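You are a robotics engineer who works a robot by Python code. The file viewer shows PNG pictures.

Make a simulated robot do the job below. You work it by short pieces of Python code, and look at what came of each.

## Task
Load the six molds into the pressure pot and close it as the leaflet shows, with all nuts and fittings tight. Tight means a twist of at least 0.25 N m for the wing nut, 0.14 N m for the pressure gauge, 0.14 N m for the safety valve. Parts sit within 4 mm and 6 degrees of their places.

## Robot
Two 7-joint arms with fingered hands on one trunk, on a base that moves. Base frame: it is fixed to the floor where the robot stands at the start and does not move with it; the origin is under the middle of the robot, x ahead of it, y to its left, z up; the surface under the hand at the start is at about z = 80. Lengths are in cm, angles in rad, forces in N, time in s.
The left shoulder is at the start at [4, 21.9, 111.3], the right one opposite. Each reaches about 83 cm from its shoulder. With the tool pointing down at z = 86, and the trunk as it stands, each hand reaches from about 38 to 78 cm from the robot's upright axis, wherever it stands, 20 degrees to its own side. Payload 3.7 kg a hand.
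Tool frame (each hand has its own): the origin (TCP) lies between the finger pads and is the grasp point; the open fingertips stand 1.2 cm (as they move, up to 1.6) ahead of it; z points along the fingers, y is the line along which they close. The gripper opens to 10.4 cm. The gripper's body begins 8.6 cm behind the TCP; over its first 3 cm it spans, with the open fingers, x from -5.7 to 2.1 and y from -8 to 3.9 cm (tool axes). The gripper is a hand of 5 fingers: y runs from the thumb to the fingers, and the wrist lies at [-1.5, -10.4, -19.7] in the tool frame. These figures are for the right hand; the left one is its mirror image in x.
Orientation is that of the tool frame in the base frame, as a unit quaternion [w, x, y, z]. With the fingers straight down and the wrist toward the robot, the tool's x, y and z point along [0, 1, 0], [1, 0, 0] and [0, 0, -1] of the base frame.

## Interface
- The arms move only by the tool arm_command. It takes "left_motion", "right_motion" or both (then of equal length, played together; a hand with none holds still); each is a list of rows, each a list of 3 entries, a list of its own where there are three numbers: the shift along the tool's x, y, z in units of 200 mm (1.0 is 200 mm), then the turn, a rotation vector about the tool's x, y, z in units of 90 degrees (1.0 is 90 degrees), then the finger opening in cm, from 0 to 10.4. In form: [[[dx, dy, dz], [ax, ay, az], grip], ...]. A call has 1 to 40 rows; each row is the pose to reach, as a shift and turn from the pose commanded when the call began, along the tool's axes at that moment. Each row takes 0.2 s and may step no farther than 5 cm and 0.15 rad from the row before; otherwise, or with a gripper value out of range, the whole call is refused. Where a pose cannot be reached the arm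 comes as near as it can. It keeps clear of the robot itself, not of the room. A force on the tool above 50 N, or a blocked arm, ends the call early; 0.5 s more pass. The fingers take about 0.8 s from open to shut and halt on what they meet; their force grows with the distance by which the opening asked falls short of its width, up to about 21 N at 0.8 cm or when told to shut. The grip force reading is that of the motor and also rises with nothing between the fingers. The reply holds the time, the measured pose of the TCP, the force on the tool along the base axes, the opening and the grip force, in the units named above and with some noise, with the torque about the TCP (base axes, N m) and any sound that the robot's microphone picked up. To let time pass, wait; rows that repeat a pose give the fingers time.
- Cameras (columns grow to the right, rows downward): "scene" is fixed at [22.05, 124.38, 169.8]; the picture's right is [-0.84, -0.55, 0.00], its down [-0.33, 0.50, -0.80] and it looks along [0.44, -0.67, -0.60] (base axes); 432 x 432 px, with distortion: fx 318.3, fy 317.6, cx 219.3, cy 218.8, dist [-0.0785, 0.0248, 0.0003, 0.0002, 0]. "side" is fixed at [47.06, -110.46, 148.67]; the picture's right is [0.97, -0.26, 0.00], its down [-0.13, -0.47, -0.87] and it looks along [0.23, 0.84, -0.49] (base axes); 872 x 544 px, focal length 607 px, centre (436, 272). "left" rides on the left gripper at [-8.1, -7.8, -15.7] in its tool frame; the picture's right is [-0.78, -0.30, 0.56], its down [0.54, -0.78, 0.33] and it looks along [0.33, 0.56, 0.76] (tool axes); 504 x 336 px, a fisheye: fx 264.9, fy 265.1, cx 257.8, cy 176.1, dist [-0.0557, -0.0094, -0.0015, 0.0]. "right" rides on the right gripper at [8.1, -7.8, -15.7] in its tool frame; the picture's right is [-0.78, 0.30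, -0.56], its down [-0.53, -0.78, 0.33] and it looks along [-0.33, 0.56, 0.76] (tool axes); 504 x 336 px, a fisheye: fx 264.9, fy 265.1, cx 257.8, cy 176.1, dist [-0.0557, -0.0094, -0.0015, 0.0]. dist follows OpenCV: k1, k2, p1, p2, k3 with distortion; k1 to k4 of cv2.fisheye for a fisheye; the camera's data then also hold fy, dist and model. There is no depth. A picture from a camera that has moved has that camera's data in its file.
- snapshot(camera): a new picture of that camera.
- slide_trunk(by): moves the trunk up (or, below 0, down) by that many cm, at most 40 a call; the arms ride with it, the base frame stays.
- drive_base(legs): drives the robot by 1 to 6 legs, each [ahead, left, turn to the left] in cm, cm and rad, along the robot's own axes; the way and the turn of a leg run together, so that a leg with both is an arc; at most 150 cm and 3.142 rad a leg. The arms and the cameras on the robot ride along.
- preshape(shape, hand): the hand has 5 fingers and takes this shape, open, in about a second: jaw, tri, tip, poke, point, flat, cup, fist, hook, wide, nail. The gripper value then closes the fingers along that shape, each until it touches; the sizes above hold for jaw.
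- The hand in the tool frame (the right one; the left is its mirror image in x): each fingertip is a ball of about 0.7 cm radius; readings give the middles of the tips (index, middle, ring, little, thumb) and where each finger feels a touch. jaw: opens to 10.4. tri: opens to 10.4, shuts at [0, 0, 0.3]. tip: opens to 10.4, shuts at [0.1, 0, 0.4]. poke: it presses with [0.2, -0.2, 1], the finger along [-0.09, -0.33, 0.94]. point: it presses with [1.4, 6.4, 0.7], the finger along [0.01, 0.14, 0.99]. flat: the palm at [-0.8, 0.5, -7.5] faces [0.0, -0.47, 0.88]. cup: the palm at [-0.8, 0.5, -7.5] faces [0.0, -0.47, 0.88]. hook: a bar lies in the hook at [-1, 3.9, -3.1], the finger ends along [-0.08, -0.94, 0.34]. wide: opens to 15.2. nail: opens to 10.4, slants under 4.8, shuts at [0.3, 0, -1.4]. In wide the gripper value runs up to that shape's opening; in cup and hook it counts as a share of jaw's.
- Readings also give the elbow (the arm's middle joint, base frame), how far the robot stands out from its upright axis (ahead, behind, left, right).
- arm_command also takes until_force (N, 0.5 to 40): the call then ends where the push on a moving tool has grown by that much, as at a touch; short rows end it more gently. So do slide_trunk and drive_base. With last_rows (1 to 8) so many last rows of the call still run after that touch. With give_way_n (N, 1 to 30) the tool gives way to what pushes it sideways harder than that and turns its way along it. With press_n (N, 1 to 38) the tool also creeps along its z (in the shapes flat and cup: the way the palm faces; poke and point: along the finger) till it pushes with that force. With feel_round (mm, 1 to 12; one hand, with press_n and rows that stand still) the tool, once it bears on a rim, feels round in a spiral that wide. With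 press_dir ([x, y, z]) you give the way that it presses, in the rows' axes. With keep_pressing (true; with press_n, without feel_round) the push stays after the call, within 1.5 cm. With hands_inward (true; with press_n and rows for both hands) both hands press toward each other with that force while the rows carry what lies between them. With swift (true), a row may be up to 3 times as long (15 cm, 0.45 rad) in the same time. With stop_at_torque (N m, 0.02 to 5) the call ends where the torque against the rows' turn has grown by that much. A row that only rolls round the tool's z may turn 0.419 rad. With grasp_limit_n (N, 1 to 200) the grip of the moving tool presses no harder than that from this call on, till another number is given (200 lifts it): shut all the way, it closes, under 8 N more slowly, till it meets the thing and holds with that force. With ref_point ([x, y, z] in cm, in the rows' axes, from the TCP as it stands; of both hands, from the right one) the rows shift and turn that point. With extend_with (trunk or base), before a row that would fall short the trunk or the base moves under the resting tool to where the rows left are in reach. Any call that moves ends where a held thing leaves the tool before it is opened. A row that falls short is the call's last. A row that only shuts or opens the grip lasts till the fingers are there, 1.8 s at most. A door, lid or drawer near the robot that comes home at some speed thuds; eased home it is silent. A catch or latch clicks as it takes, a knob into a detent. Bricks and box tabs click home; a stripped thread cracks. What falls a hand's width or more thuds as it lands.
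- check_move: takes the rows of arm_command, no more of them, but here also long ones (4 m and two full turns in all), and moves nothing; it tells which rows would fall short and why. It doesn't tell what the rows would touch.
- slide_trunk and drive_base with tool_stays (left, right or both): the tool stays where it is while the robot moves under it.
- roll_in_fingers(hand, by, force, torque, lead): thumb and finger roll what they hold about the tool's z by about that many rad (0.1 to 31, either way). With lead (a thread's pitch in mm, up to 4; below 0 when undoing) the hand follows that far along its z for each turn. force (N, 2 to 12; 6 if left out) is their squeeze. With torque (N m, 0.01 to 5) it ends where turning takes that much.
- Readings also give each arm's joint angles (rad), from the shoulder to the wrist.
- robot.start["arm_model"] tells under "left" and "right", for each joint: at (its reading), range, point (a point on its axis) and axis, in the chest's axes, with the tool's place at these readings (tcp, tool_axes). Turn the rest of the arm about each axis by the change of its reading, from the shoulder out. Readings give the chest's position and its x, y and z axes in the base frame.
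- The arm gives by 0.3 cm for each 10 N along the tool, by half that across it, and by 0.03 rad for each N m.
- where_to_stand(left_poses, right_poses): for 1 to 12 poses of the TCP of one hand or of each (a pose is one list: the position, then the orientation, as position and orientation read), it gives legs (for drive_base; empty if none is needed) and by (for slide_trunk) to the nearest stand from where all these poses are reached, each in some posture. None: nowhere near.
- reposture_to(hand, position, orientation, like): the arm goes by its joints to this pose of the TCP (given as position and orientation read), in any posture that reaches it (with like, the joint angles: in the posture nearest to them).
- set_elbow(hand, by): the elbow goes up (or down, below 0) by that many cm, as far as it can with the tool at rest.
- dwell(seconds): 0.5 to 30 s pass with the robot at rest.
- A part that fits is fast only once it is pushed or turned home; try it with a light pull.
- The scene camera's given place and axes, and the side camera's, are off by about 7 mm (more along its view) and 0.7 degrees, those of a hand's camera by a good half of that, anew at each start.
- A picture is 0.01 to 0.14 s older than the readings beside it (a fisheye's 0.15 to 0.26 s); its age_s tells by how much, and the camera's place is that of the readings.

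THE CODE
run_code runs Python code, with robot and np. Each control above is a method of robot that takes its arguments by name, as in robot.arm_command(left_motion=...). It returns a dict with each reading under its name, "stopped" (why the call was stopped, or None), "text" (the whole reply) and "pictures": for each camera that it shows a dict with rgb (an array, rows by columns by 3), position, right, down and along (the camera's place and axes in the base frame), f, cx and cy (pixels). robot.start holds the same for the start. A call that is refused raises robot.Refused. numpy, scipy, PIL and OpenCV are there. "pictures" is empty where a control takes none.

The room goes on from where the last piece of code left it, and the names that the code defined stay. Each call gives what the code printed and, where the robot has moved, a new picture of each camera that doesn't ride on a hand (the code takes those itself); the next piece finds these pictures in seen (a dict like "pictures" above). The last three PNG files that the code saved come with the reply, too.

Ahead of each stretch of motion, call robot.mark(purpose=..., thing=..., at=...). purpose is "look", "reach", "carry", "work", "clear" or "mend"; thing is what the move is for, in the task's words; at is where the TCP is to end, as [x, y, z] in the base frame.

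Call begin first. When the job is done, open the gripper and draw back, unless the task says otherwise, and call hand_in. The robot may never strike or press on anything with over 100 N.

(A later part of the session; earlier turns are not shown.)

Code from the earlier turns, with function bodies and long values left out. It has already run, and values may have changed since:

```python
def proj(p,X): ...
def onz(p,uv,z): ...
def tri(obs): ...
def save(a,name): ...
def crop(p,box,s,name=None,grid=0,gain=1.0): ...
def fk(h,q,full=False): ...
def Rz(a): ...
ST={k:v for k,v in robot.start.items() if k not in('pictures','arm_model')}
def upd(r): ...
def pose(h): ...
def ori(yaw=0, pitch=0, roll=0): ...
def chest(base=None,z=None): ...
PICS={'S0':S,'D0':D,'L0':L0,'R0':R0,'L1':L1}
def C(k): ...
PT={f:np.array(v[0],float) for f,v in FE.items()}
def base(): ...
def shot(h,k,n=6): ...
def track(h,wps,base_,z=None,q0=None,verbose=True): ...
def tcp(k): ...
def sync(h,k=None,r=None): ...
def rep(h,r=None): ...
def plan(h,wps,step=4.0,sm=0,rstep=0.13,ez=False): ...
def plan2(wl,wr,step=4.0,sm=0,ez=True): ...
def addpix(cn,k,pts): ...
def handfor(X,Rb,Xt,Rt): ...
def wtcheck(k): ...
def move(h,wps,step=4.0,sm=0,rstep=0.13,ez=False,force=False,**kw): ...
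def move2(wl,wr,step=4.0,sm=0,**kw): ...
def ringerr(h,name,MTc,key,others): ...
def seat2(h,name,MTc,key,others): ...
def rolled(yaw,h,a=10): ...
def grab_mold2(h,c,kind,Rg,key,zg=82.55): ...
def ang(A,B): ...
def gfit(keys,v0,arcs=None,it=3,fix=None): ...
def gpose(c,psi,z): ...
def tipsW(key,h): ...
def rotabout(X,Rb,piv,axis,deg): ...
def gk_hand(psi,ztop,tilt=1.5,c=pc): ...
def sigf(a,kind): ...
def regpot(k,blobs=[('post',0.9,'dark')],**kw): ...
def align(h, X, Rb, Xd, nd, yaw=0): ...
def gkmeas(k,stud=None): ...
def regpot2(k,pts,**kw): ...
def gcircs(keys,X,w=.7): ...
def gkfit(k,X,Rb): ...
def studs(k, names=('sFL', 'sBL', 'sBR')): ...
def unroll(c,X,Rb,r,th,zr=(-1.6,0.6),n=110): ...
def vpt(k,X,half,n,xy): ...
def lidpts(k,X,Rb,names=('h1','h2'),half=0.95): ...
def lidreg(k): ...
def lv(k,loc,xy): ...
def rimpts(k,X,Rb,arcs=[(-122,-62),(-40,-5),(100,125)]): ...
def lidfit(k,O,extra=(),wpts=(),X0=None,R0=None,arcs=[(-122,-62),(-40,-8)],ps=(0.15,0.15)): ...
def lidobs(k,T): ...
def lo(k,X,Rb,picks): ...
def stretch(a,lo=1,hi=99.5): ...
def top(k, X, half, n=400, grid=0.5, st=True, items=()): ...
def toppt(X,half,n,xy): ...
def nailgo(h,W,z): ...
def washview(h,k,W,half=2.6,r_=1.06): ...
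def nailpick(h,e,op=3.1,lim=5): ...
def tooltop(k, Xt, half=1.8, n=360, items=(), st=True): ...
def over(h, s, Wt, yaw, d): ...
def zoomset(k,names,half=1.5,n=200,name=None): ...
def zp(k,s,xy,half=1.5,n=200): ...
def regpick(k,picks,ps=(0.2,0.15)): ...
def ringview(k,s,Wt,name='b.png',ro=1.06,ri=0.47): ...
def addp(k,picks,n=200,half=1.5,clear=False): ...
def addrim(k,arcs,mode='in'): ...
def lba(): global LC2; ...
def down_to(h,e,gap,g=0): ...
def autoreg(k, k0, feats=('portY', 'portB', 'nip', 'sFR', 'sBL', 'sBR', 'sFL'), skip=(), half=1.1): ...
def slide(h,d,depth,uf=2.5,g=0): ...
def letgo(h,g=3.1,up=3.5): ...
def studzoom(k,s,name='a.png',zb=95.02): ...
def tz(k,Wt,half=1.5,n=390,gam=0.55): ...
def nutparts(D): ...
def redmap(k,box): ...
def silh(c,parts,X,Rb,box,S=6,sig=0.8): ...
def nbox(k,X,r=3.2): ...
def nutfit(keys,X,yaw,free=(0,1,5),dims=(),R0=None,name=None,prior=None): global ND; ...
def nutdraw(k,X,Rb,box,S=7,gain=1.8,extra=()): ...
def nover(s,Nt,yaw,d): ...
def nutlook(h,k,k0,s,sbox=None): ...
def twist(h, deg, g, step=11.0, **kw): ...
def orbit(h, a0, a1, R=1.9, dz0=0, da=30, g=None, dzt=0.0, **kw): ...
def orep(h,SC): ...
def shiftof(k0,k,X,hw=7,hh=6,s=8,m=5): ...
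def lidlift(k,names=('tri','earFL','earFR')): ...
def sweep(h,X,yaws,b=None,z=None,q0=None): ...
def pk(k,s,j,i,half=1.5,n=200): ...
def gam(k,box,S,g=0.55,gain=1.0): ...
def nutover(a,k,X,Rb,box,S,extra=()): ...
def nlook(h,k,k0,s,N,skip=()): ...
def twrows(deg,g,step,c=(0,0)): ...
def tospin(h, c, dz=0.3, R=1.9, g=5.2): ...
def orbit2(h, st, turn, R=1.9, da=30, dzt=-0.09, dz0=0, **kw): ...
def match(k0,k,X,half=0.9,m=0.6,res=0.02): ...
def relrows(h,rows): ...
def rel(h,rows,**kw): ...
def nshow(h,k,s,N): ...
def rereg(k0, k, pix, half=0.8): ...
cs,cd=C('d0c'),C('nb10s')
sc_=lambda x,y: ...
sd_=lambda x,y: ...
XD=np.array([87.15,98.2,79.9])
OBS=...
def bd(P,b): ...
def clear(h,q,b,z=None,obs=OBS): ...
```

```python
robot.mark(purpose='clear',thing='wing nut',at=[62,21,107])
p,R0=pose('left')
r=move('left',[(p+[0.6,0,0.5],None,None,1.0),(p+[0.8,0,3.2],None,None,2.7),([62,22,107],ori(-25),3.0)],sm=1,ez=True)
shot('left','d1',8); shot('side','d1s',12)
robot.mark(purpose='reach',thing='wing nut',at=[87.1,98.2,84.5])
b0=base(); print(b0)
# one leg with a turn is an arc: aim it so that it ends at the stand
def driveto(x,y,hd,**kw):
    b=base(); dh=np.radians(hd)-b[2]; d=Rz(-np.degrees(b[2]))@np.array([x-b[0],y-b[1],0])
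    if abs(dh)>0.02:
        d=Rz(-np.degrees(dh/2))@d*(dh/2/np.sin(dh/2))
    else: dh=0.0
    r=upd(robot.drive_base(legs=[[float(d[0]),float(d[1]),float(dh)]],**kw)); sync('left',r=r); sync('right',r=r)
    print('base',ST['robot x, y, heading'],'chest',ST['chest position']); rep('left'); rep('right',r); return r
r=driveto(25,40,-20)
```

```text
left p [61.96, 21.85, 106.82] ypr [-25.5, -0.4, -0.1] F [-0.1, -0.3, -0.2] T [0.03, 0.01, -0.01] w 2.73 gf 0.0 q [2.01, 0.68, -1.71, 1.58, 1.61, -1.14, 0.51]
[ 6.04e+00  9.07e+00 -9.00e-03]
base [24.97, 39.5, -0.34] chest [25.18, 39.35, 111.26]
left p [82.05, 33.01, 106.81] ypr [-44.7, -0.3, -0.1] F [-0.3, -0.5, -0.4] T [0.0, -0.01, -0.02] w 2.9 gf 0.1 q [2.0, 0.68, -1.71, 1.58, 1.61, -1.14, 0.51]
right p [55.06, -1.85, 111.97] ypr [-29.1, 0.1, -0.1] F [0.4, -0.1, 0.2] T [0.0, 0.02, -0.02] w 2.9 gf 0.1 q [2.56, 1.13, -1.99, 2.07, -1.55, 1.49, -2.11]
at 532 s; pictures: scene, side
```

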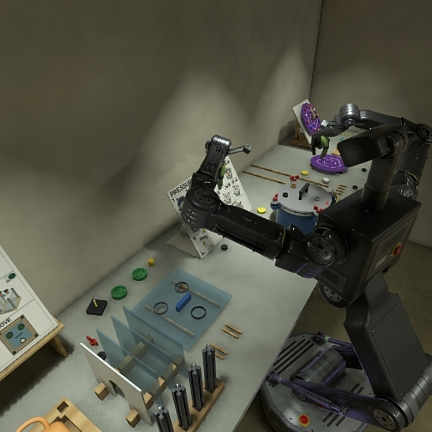

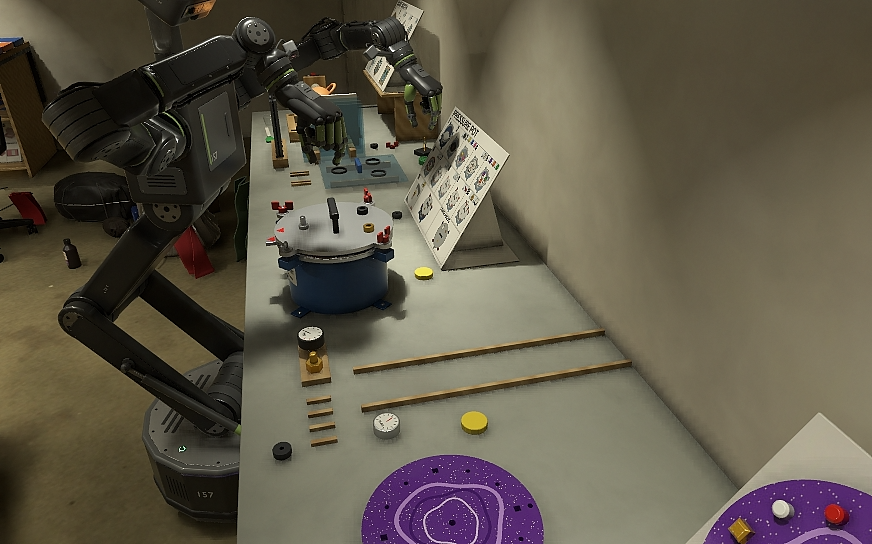

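```python
wps=[(np.array([84,55,105.]),ori(0),None),(np.array([86,76,101.]),ori(55),None),(np.array([87,88,96.]),ori(88),None),(np.array([87.1,93.5,91.]),ori(96),3.0)]
res=track('left',[pose('left')]+[(w[0],w[1]) for w in wps]+[(XD+[0,0,4.6],ori(96)),(XD+[0,0,1.3],ori(96))],None)
for r_ in res[2:]: print(clear('left',r_[0],None))
print(robot.check_move(left_motion=plan('left',wps+[(XD+[0,0,4.6],ori(96),None),(XD+[0,0,1.3],ori(96),None)],sm=1))['text'][:500])
```

```text
l [82.0, 33.0, 106.8] [-45.0, -0.0, -0.0] err 0.0 [2.0, 0.68, -1.71, 1.58, 1.61, -1.14, 0.51] el [65.0, 68.0, 122.0]
   l [84.0, 55.0, 105.0] [-0.0, -0.0, 0.0] err 0.0 [2.14, 1.13, -1.83, 1.86, 1.31, -1.42, 1.05] el [58.0, 81.0, 119.0]
   l [86.0, 76.0, 101.0] [55.0, -0.0, 0.0] err 0.0 [2.12, 1.31, -1.94, 1.63, 1.06, -1.72, 1.51] el [55.0, 84.0, 116.0]
   l [87.0, 88.0, 96.0] [88.0, -0.0, 0.0] err 0.0 [1.98, 1.26, -2.0, 1.19, 1.06, -1.71, 1.74] el [56.0, 83.0, 115.0]
   l [87.1, 93.5, 91.0] [96.0, -0.0, 0.0] err 0.0 [1.83, 1.22, -2.02, 0.95, 1.12, -1.56, 1.75] el [58.0, 82.0, 114.0]
   l [87.2, 98.2, 84.5] [96.0, -0.0, 0.0] err 0.0 [1.6, 1.17, -2.02, 0.69, 1.24, -1.33, 1.67] el [59.0, 81.0, 111.0]
   l [87.2, 98.2, 81.2] [96.0, -0.0, 0.0] err 0.0 [1.5, 1.13, -2.02, 0.63, 1.3, -1.25, 1.68] el [60.0, 80.0, 109.0]
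{'upper': ('posts', 6.9), 'fore': ('posts', 8.4), 'hand': ('rack', 14.8), 'cam': ('wall', 14.5), 'knuck': ('rack', 14.0)}
{'upper': ('posts', 7.3), 'fore': ('posts', 8.8), 'hand': ('rack', 6.3), 'cam': ('wall', 7.9), 'knuck': ('rack', 6.0)}
{'upper': ('posts', 7.2), 'fore': ('posts', 8.7), 'hand': ('rack', 4.2), 'cam': ('wall', 6.7), 'knuck': ('rack', 4.2)}
{'upper': ('posts', 7.0), 'fore': ('rack', 3.9), 'hand': ('shelf', 3.4), 'cam': ('wall', 6.7), 'knuck': ('shelf', 2.8)}
{'upper': ('posts', 7.2), 'fore': ('rack', 1.9), 'hand': ('rack', 4.2), 'cam': ('wall', 6.7), 'knuck': ('leg', 3.8)}
every row is in reach
left fingertips at the last pose, as now bent (base frame): [[86.9, 100.3, 80.8], [86.3, 97.6, 85.9], [84.7, 97.2, 86.7], [83.6, 96.9, 87.4], [87.4, 95.8, 80.9]]
at 532 s; pictures: scene, side
```

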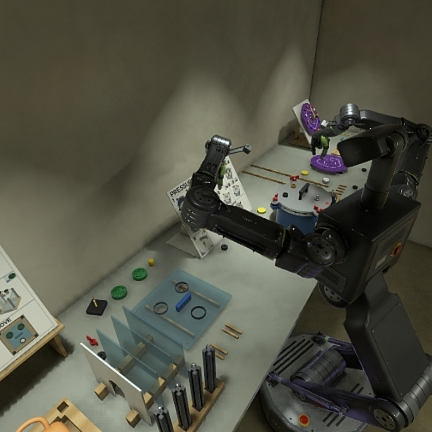

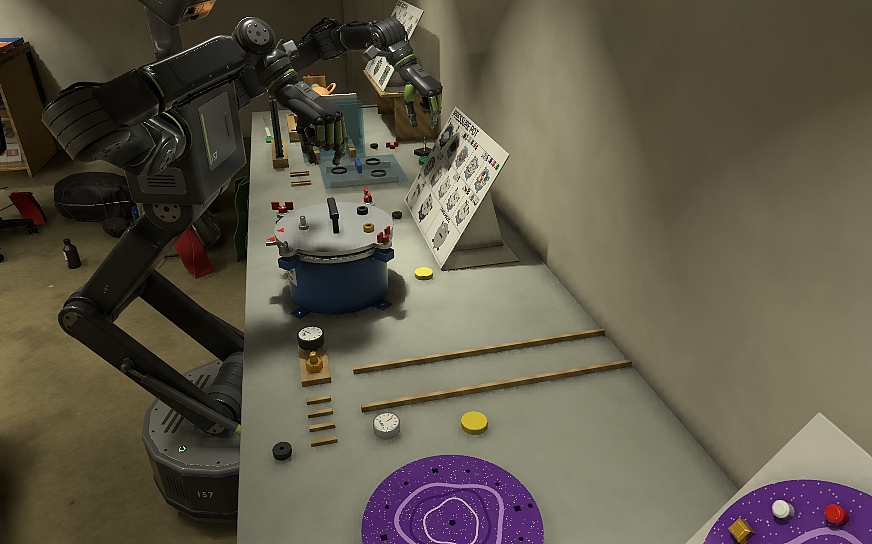

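```python
r=move('left',wps,sm=1,ez=True)
shot('left','nd0',8); shot('scene','nd0c',6); print(ST['left_elbow'],clear('left',np.array(ST['left_joint angles']),None))
save(PICS['nd0']['rgb'],'a.png'); crop(PICS['nd0c'],(50,220,290,432),5,'b.png',gain=1.2)
XD,RD_,_=nutfit(['nd0'],XD,2,free=(0,1,5),name='c.png')
```

```text
left p [87.02, 93.62, 91.1] ypr [96.0, 0.1, 0.2] F [0.4, -0.2, -0.6] T [0.02, -0.01, -0.01] w 2.9 gf 0.1 q [1.83, 1.23, -2.02, 0.96, 1.12, -1.57, 1.76]
[57.26, 82.29, 113.97] {'upper': ('posts', 7.2), 'fore': ('posts', 8.7), 'hand': ('rack', 3.9), 'cam': ('wall', 7.0), 'knuck': ('rack', 3.9)}
nut [86.65 98.5  79.9 ] zyx [1.8 0.  0. ] {} rms 0.074
at 537 s; pictures: scene, side, a.png, b.png, c.png
```

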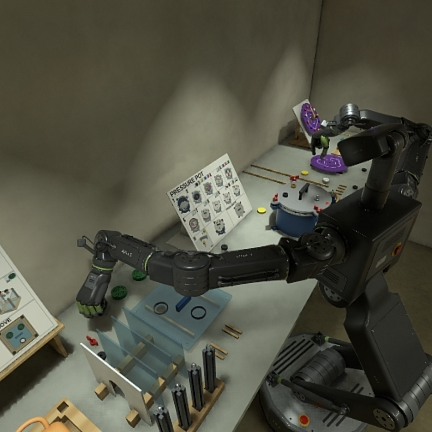

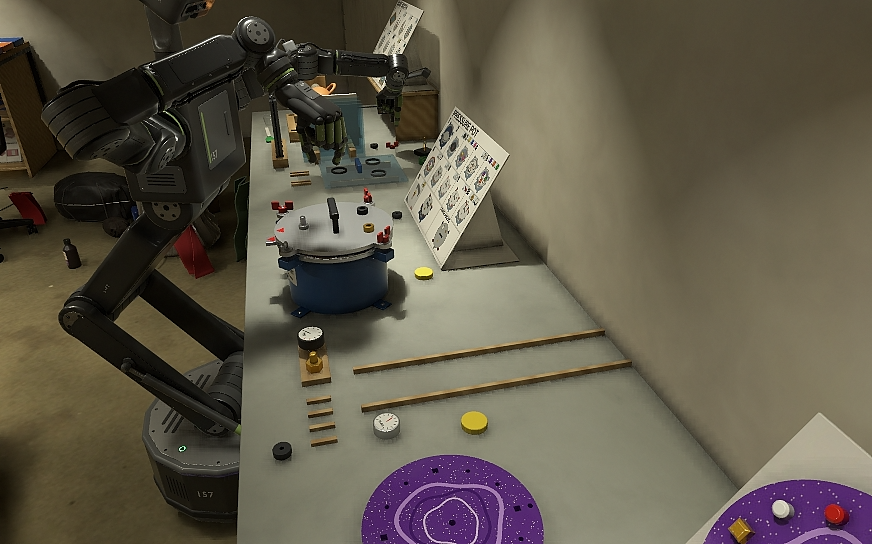

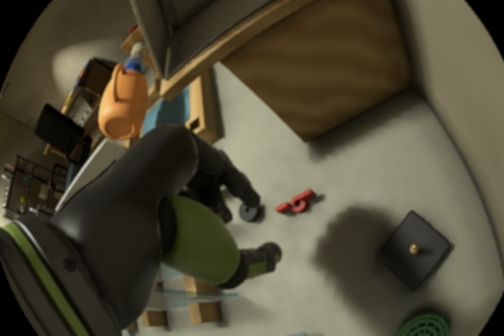

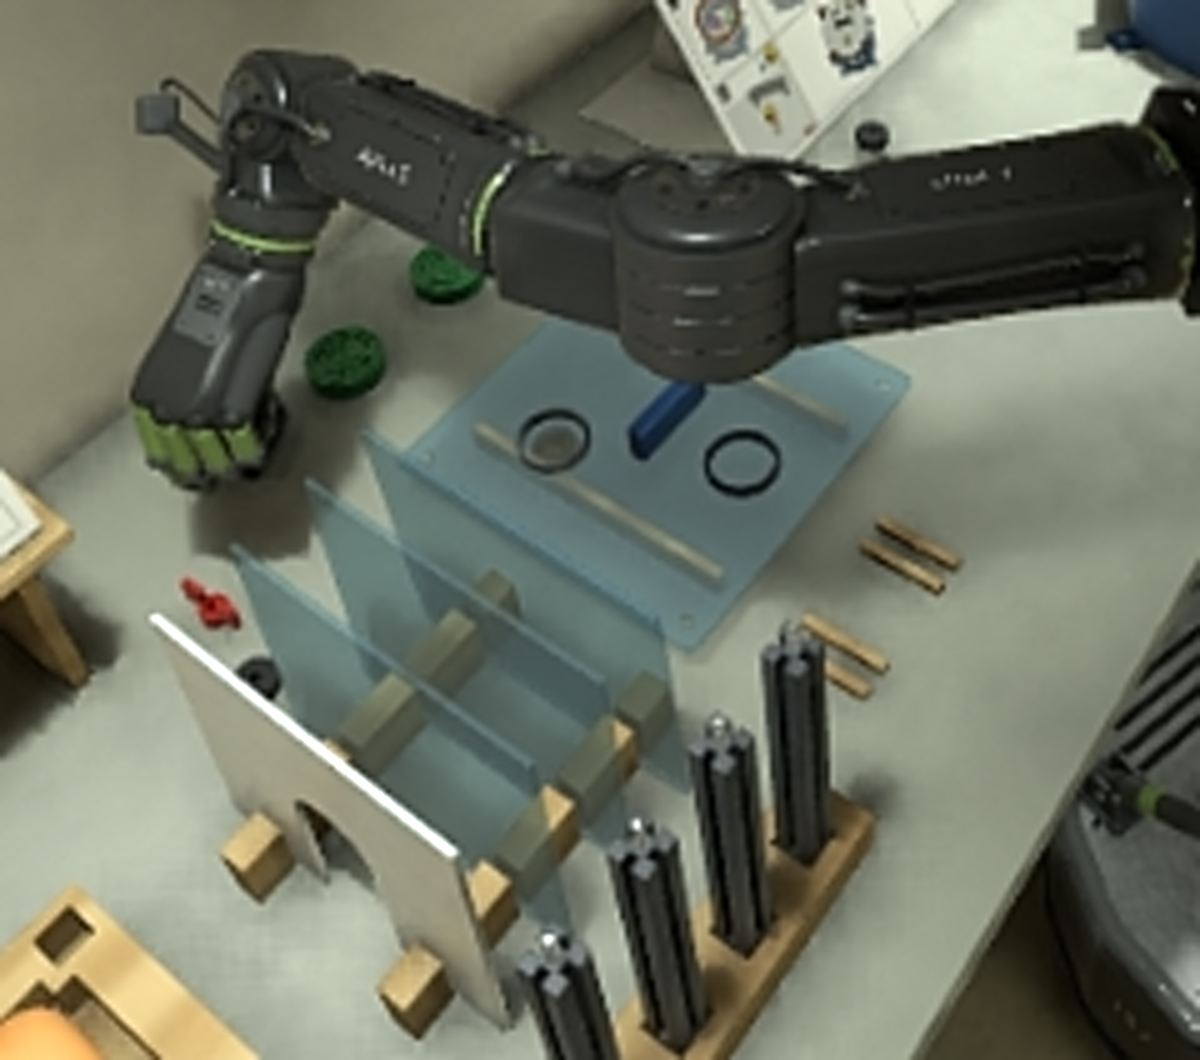

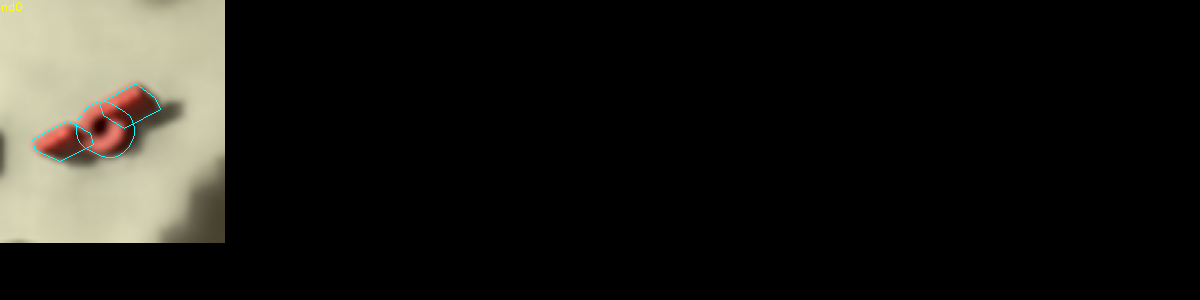

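```python
print(tri([(C('nd0'),np.array([162,81.])),(cs,sc_(88,512))]))
R=ori(94); t=XD+[0,0,4.6]-R@np.r_[0.0,0.12,0]
p,_=pose('left')
r=move('left',[([86.85,95.6,87.6],ori(95),None,2.2),(t,R,3.0,2.0)],sm=1,ez=True,until_force=6)
shot('left','nd1',8); shot('scene','nd1c',6); print(ST['left_elbow'],clear('left',np.array(ST['left_joint angles']),None))
save(PICS['nd1']['rgb'],'a.png'); crop(PICS['nd1c'],(50,220,290,432),5,'b.png',gain=1.2)
XD,RD_,_=nutfit(['nd1'],XD,2,free=(0,1,5),name='c.png')
pt,Rt=tcp('nd1'); nb=Rt.T@(XD-pt); print('nut in tool',nb.round(2),ST['left_fingertips'])
```

```text
(array([ 85.21136524, 104.48530263,  98.18031521]), [array([-1. ,  6.7]), array([-2.2, -0.4])])
left p [86.84, 98.35, 84.35] ypr [94.1, 0.1, 0.2] F [0.3, 0.0, 0.2] T [-0.02, 0.03, -0.03] w 2.9 gf 0.0 q [1.6, 1.2, -2.0, 0.76, 1.21, -1.32, 1.67]
[58.29, 81.66, 111.29] {'upper': ('posts', 6.1), 'fore': ('rack', 3.6), 'hand': ('shelf', 3.2), 'cam': ('wall', 7.4), 'knuck': ('shelf', 2.7)}
nut [86.97 98.57 79.9 ] zyx [4.1 0.  0. ] {} rms 0.171
nut in tool [-0.15  0.13  4.49] [[0.05, 2.24, 0.41], [0.91, -0.43, -4.69], [2.47, -0.68, -5.5], [3.56, -0.77, -6.17], [-0.02, -2.33, 0.31]]
at 541 s; pictures: scene, side, a.png, b.png, c.png
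```

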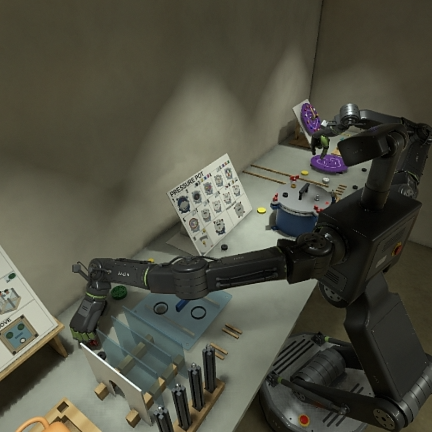

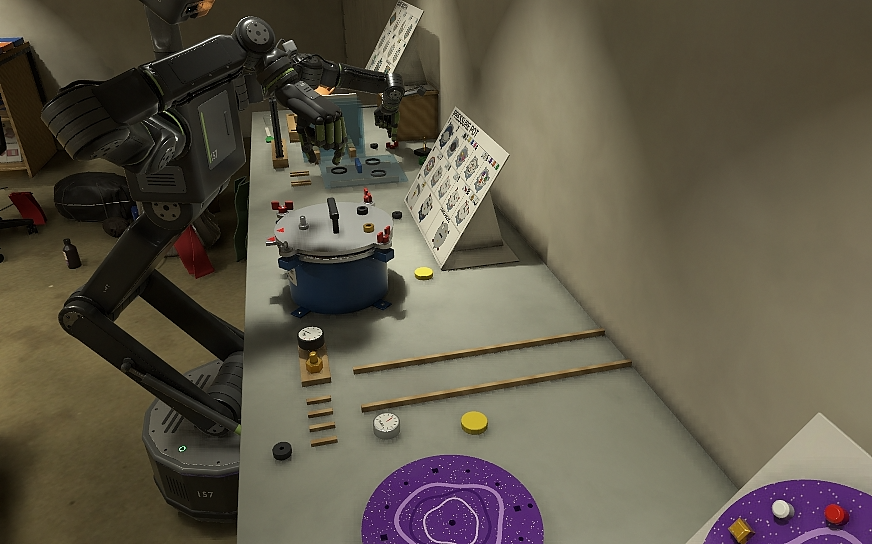

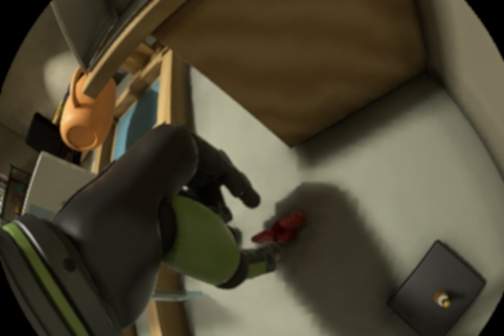

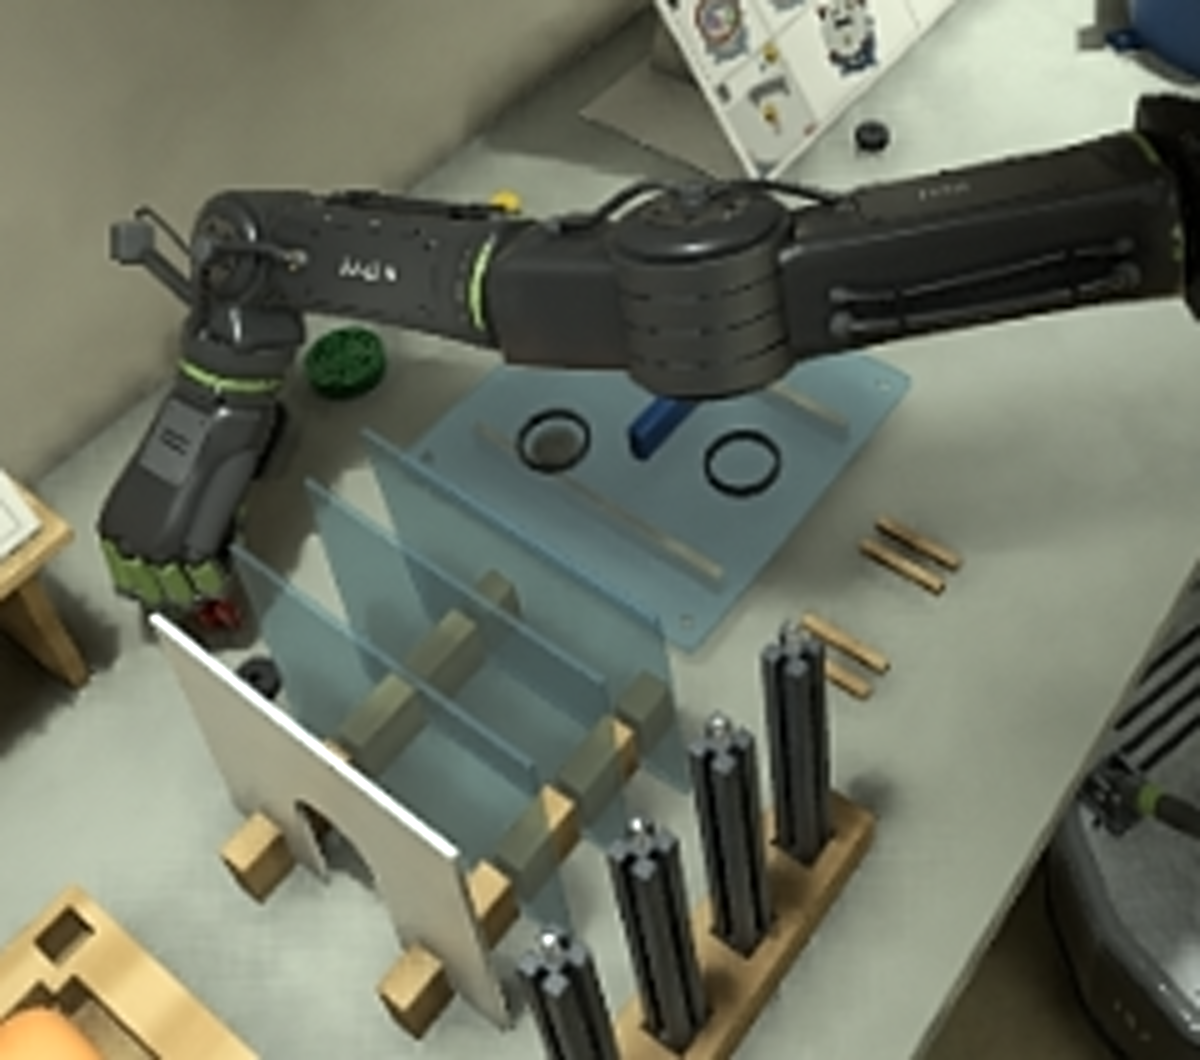

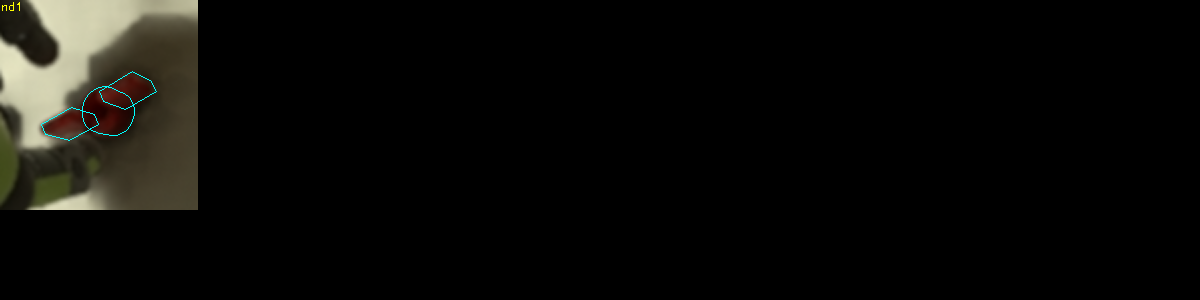

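```python
e=Rt@np.array([-0.06,0.0,0])
rows=[([e[0]*.7,e[1]*.7,-0.6],-1,3.0),([e[0],e[1],-1.3],-1,3.0)]+[([e[0],e[1],-d],-1,3.0) for d in (1.8,2.3,2.7,3.0,3.15,3.3,3.45,3.6,3.75,3.75)]
r=rel('left',rows,until_force=2.5)
shot('left','nd2',10)
pt,Rt=tcp('nd2'); X2,_,_=nutfit(['nd2'],pt+Rt@[0,0.1,1.2],2,free=(0,1,5))
print('nut in tool',(Rt.T@(X2-pt)).round(2),ST['left_fingertips'])
box=(225,185,315,260)
save(np.concatenate([gam('nb2',box,5,0.6),gam('nc2',box,5,0.6),gam('nd2',box,5,0.6)],1),'a.png')
```

```text
left p [86.93, 98.26, 81.29] ypr [93.0, -0.1, -0.3] F [1.0, 0.4, -1.1] T [-0.01, 0.04, 0.05] w 2.91 gf 0.0 q [1.51, 1.18, -1.99, 0.73, 1.24, -1.24, 1.68]
     stopped in row 9 (left hand): the force on the tool changed by as much as was asked; the commanded pose now lies on the row's line, as far along as the tool got {}
nut [86.98 98.39 80.02] zyx [5.2 0.  0. ] {} rms 0.207
nut in tool [-0.04  0.07  1.2 ] [[0.05, 2.24, 0.41], [0.91, -0.43, -4.69], [2.47, -0.68, -5.5], [3.56, -0.77, -6.17], [-0.02, -2.33, 0.31]]
at 544 s; pictures: scene, side, a.png
```

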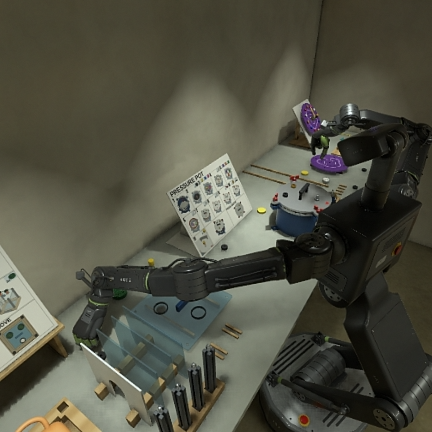

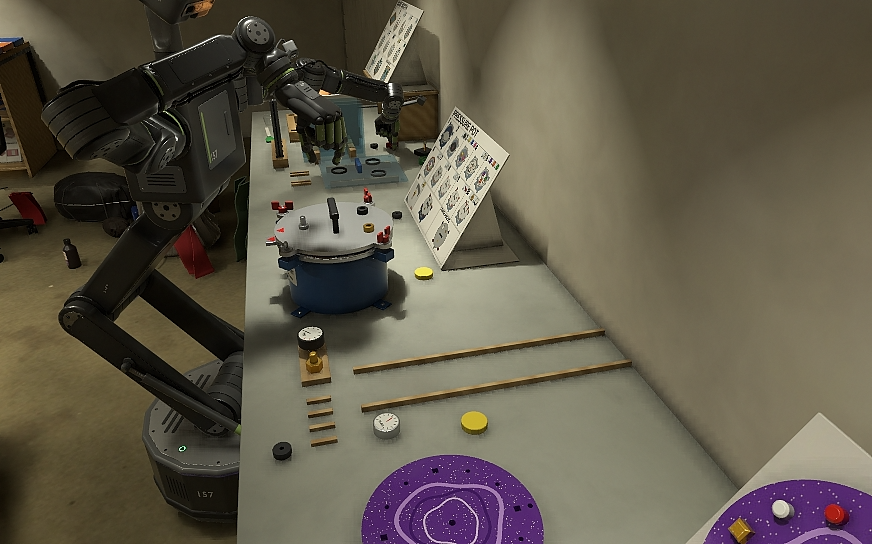

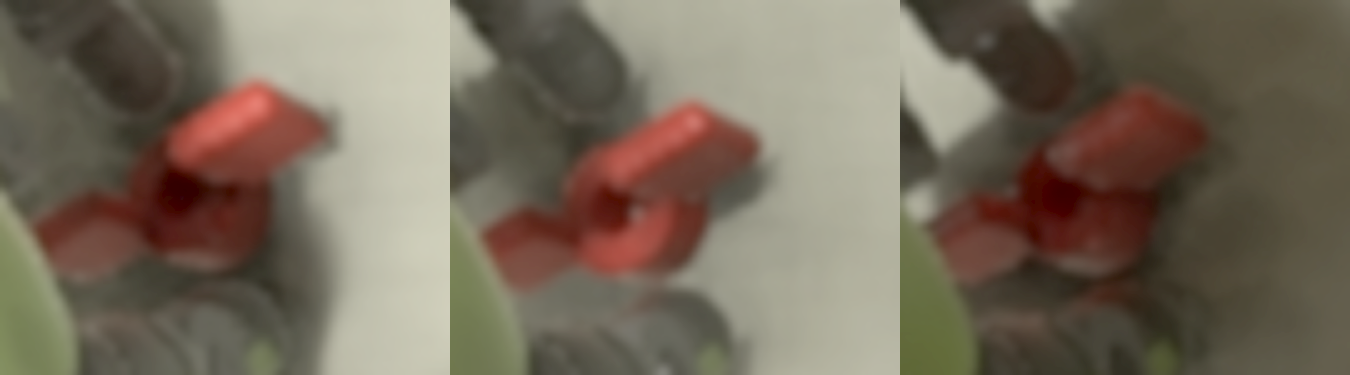

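```python
r=rel('left',[([0,0,-0.03],0,0.6)]*2,grasp_limit_n=10)
print(ST['left_fingertips'])
assert ST['left_grip_width']>1.2
q0=[1.9,0.7,-1.7,1.8,1.5,-1.3,1.0]
for b in ([6,0,0],[6,-5,0],[4,-3,0]):
    sweep('left',np.r_[PT['sFR'][:2],97],[20,45,65,80],b,q0=q0); sweep('left',np.r_[PT['sFR'][:2]+[-3.8,4.6],97],[20,0,-20,-40,-55,-70],b,q0=q0)
    sweep('left',np.r_[PT['sBL'][:2],97],[20,45,65,80,100],b,q0=q0);sweep('left',np.r_[PT['sFL'][:2],97],[80,50,20,0,-20,-40,-55,-70],b,q0=q0)
    sweep('right',np.r_[PT['sBR'][:2],97],[30,20,0,-30,-60,-80,-100,-120],b); sweep('right',np.r_[PT['portB'][:2],100],[40,20,0,-30,-60,-80,-100,-120],b)
robot.mark(purpose='carry',thing='wing nut',at=[46.2,-3.3,99.6])
p,R0=pose('left')
r=move('left',[(p+[0,0,1.5],None,None,0.8),(p+[0,-0.8,4],None,None,2.5),([86.8,93,90.5],ori(92),None),([86,86,97],ori(84),None),([80,72,104],ori(55),None),([72,50,106],ori(20),None)],sm=1,ez=True)
shot('left','nd3',8); crop(PICS['nd3'],(215,175,315,265),7,'a.png',gain=1.4); print(ST['left_fingertips'])
```

```text
left p [86.77, 98.22, 81.27] ypr [92.9, -0.2, -0.2] F [0.2, 0.4, -0.6] T [-0.03, 0.02, -0.04] w 2.01 gf 4.1 q [1.51, 1.19, -1.99, 0.74, 1.24, -1.24, 1.69]
      {'left_touch': [[-0.13, 0.93, 0.28], None, None, None, [-0.23, -1.0, 0.19]]}
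[[-0.08, 1.35, 0.23], [0.77, -0.29, -5.56], [2.34, -0.78, -6.27], [3.6, -0.79, -6.85], [-0.02, -1.55, 0.13]]
left [46.2, -3.3, 97.0] base [6.0, 0.0, 0.0] None 20:0.0 45:0.0 65:0.0 80:0.0
left [42.4, 1.3, 97.0] base [6.0, 0.0, 0.0] None 20:0.0 0:0.0 -20:0.0 -40:0.0 -55:0.0 -70:0.0
left [65.0, 15.6, 97.0] base [6.0, 0.0, 0.0] None 20:0.0 45:0.0 65:0.0 80:0.0 100:0.0
left [46.5, 14.6, 97.0] base [6.0, 0.0, 0.0] None 80:0.0 50:0.0 20:0.0 0:0.0 -20:0.0 -40:0.0 -55:0.0 -70:0.0
right [64.7, -4.8, 97.0] base [6.0, 0.0, 0.0] None 30:0.0 20:0.0 0:0.0 -30:0.0 -60:0.0 -80:0.0 -100:0.7 -120:3.4
right [62.8, 9.9, 100.0] base [6.0, 0.0, 0.0] None 40:0.0 20:0.0 0:0.0 -30:0.0 -60:2.5 -80:5.2 -100:7.6 -120:9.4
left [46.2, -3.3, 97.0] base [6.0, -5.0, 0.0] None 20:0.0 45:0.0 65:0.0 80:0.0
left [42.4, 1.3, 97.0] base [6.0, -5.0, 0.0] None 20:0.0 0:0.0 -20:0.0 -40:0.0 -55:0.0 -70:0.0
left [65.0, 15.6, 97.0] base [6.0, -5.0, 0.0] None 20:0.0 45:0.0 65:0.0 80:0.0 100:0.0
left [46.5, 14.6, 97.0] base [6.0, -5.0, 0.0] None 80:0.0 50:0.0 20:0.0 0:0.0 -20:0.0 -40:0.0 -55:0.0 -70:0.0
right [64.7, -4.8, 97.0] base [6.0, -5.0, 0.0] None 30:0.0 20:0.0 0:0.0 -30:0.0 -60:0.0 -80:0.3 -100:3.0 -120:5.3
right [62.8, 9.9, 100.0] base [6.0, -5.0, 0.0] None 40:0.0 20:0.0 0:0.0 -30:1.5 -60:5.9 -80:8.5 -100:10.7 -120:12.2
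left [46.2, -3.3, 97.0] base [4.0, -3.0, 0.0] None 20:0.0 45:0.0 65:0.0 80:0.0
left [42.4, 1.3, 97.0] base [4.0, -3.0, 0.0] None 20:0.0 0:0.0 -20:0.0 -40:0.0 -55:0.0 -70:0.0
left [65.0, 15.6, 97.0] base [4.0, -3.0, 0.0] None 20:0.0 45:0.0 65:0.0 80:0.0 100:0.0
left [46.5, 14.6, 97.0] base [4.0, -3.0, 0.0] None 80:0.0 50:0.0 20:0.0 0:0.0 -20:0.0 -40:0.0 -55:0.0 -70:0.0
right [64.7, -4.8, 97.0] base [4.0, -3.0, 0.0] None 30:0.0 20:0.0 0:0.0 -30:0.0 -60:0.0 -80:0.6 -100:3.3 -120:5.7
right [62.8, 9.9, 100.0] base [4.0, -3.0, 0.0] None 40:0.0 20:0.0 0:0.0 -30:1.0 -60:5.4 -80:8.1 -100:10.4 -120:12.1
left p [72.04, 50.12, 105.81] ypr [20.1, 0.1, 0.2] F [0.4, 0.4, -1.1] T [-0.02, 0.0, 0.02] w 1.67 gf 4.4 q [2.17, 0.97, -1.72, 2.21, 1.42, -1.85, 1.8]
      {'left_touch': [[-0.3, 0.79, 0.26], None, None, None, [-0.24, -1.03, 0.29]]}
[[-0.07, 1.26, 0.2], [0.77, -0.29, -5.56], [2.45, -0.51, -6.29], [3.6, -0.61, -6.91], [0.01, -1.48, 0.28]]
at 550 s; pictures: scene, side, a.png
```

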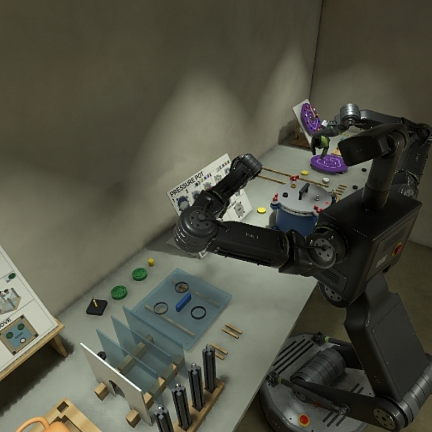

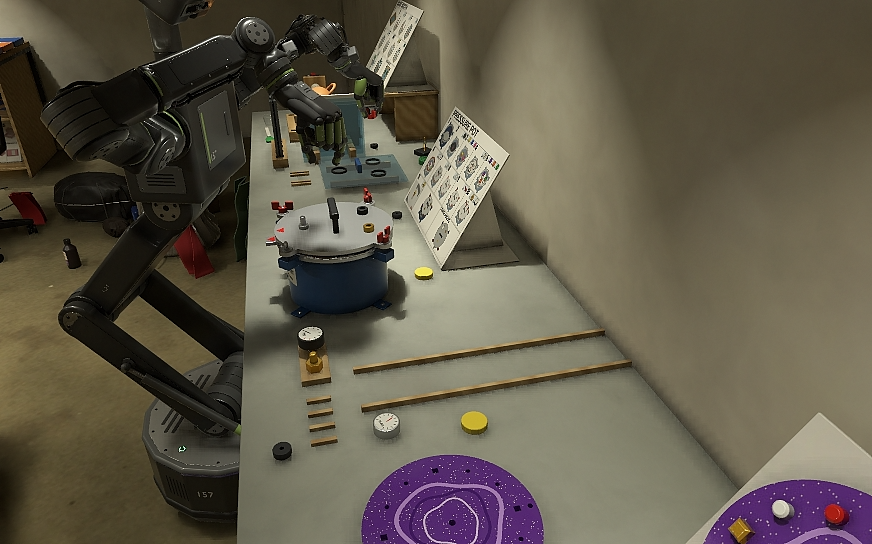

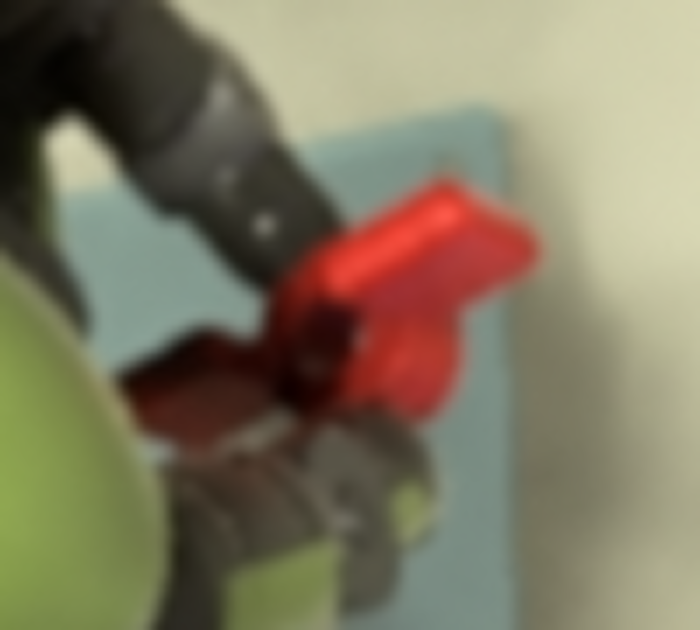

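```python
r=driveto(6,0,0)
NL=np.array([-0.42,0.04,1.22]); t,R=nover('sFR',NL,60,1.6)
r=move('left',[([46.5,8,104],ori(52),None),(t+[0,1.5,1.8],ori(58),None),(t,R,None,1.5)],sm=1,ez=True)
shot('left','nd4',10); shot('side','nd4s',12)
save(PICS['nd4']['rgb'],'c.png')
zoomset('nd4',['nip','sFL','sBL','portB','portY','sBR','sFR'],name='b.png')
nshow('left','nd4','sFR',NL)
```

```text
base [5.65, 0.37, -0.005] chest [5.84, -0.01, 111.57]
left p [46.48, 25.8, 105.81] ypr [39.7, 0.3, 0.3] F [-0.3, 0.0, -0.5] T [0.01, 0.0, -0.02] w 1.6 gf 4.3 q [2.17, 0.97, -1.72, 2.21, 1.42, -1.85, 1.81]
right p [47.75, -28.83, 111.92] ypr [-9.5, 0.1, 0.1] F [0.9, 0.1, -0.3] T [0.03, 0.0, 0.01] w 2.9 gf 0.0 q [2.56, 1.14, -1.99, 2.07, -1.56, 1.49, -2.1]
      {'left_touch': [[-0.26, 0.87, 0.3], None, None, None, [-0.35, -1.02, 0.29]]}
left p [45.93, -3.18, 99.49] ypr [59.7, 0.2, 0.1] F [0.6, -0.1, 0.1] T [0.01, -0.03, 0.01] w 1.46 gf 4.5 q [2.05, -0.08, -1.78, 1.61, 1.74, -1.89, 2.62]
      {'left_touch': [[-0.24, 0.83, 0.35], None, None, None, [-0.3, -0.98, 0.28]]}
nut base [46.32 -3.29 98.39] stud minus base [-0.1   0.04 -1.64] [-0.15, 1.12, 0.39] [-0.07, -1.6, 0.33]
at 557 s; pictures: scene, side, c.png, b.png, a.png
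```

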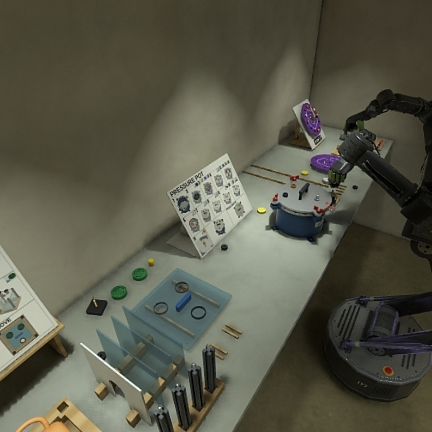

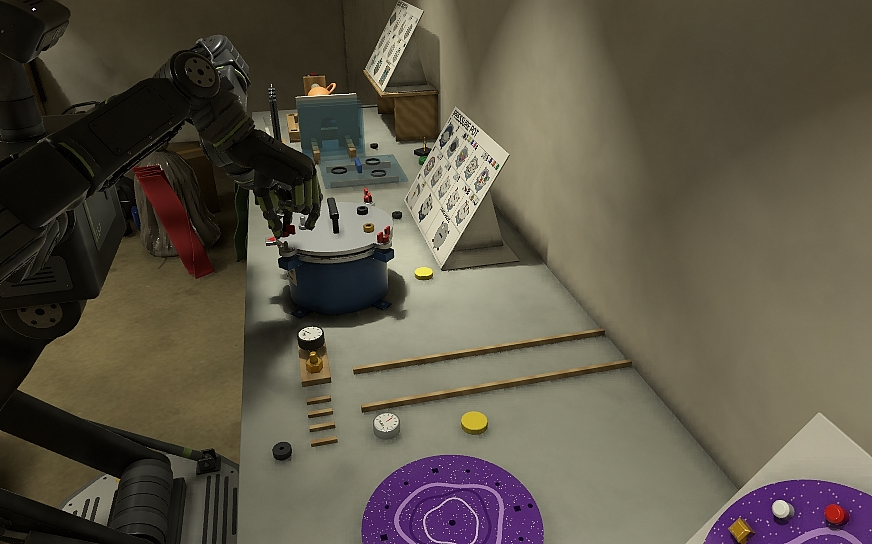

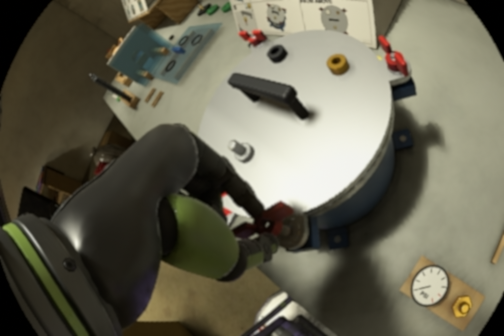

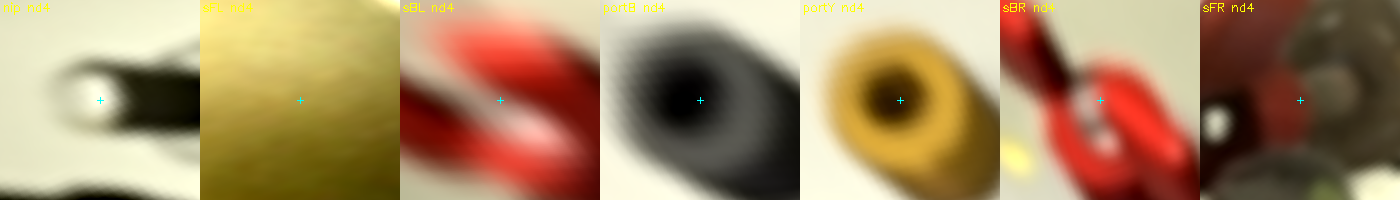

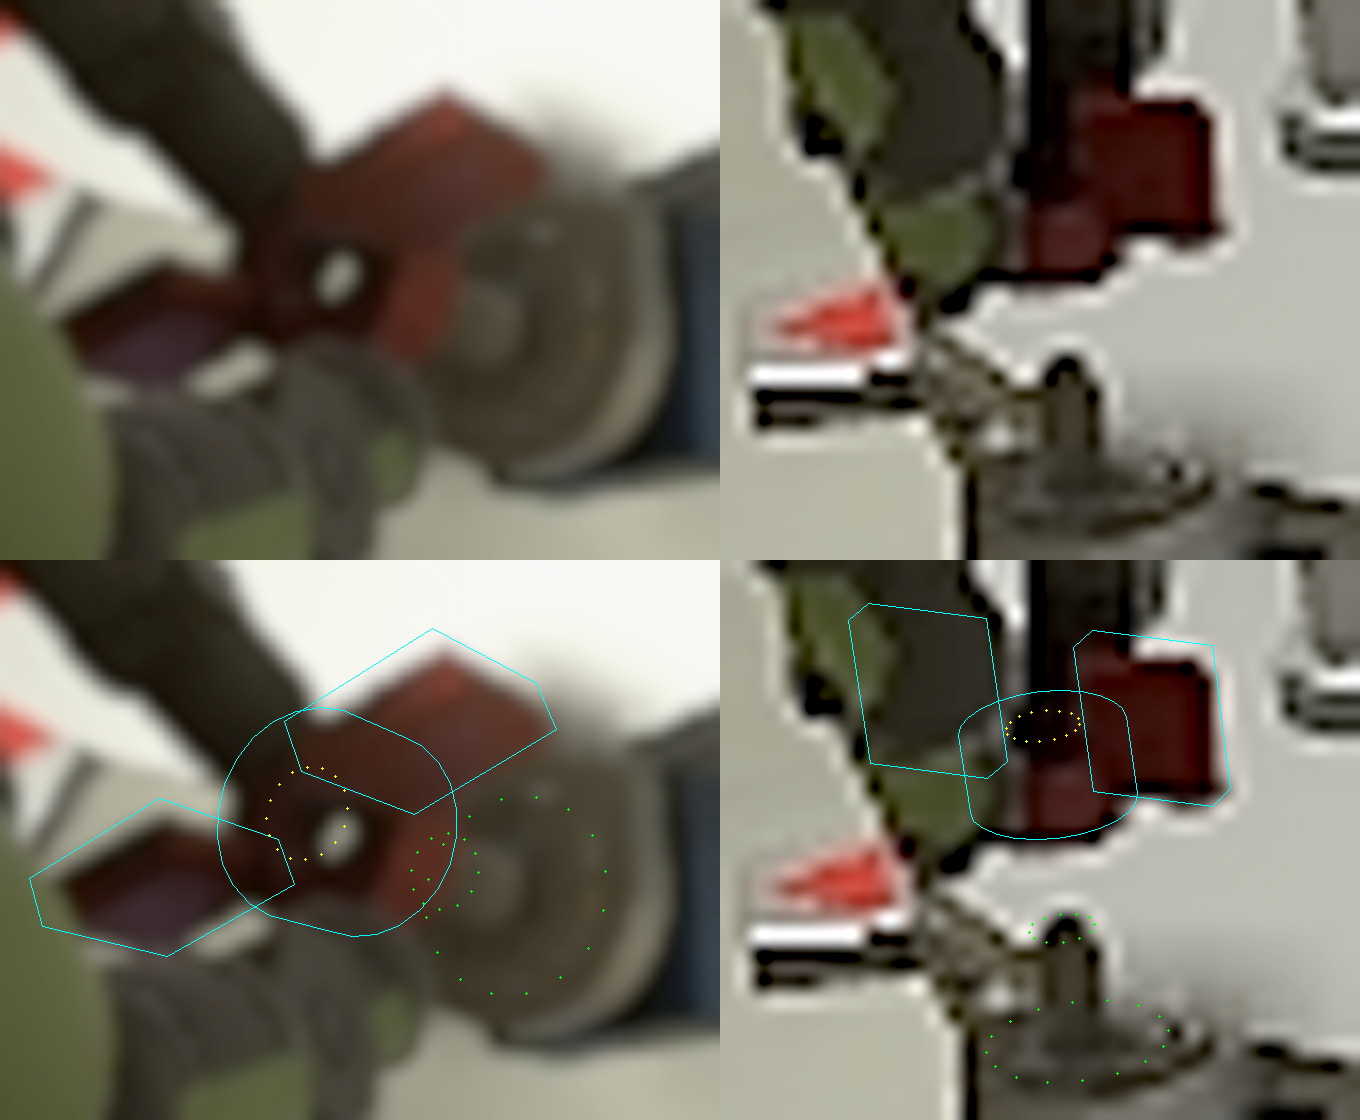

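```python
k='nd4'; studzoom(k,'sFR','b.png',zb=95.24)
print(onz(C(k),np.array([225+490/8-.5,190+322/8-.5]),95.24))
NL=np.array([-0.47,-0.13,1.22]); B=nshow('left','nd4','sFR',NL); print(tcp(k)[0],pose('left')[0])
u=proj(C('nd4s'),PT['sFR']); b=(int(u[0])-20,int(u[1])-22,int(u[0])+20,int(u[1])+13)
save(np.concatenate([gam('nc1s',b,16,0.8),gam('nd4s',b,16,0.6)],1),'c.png')
```

```text
[46.1828256  -2.91700405 95.24      ]
nut base [46.28 -3.46 98.39] stud minus base [-0.06  0.21 -1.64] [-0.15, 1.12, 0.39] [-0.07, -1.6, 0.33]
[45.9403498  -3.11342959 99.60667182] [45.9301749  -3.1817148  99.49333591]
at 557 s; pictures: b.png, a.png, c.png
```

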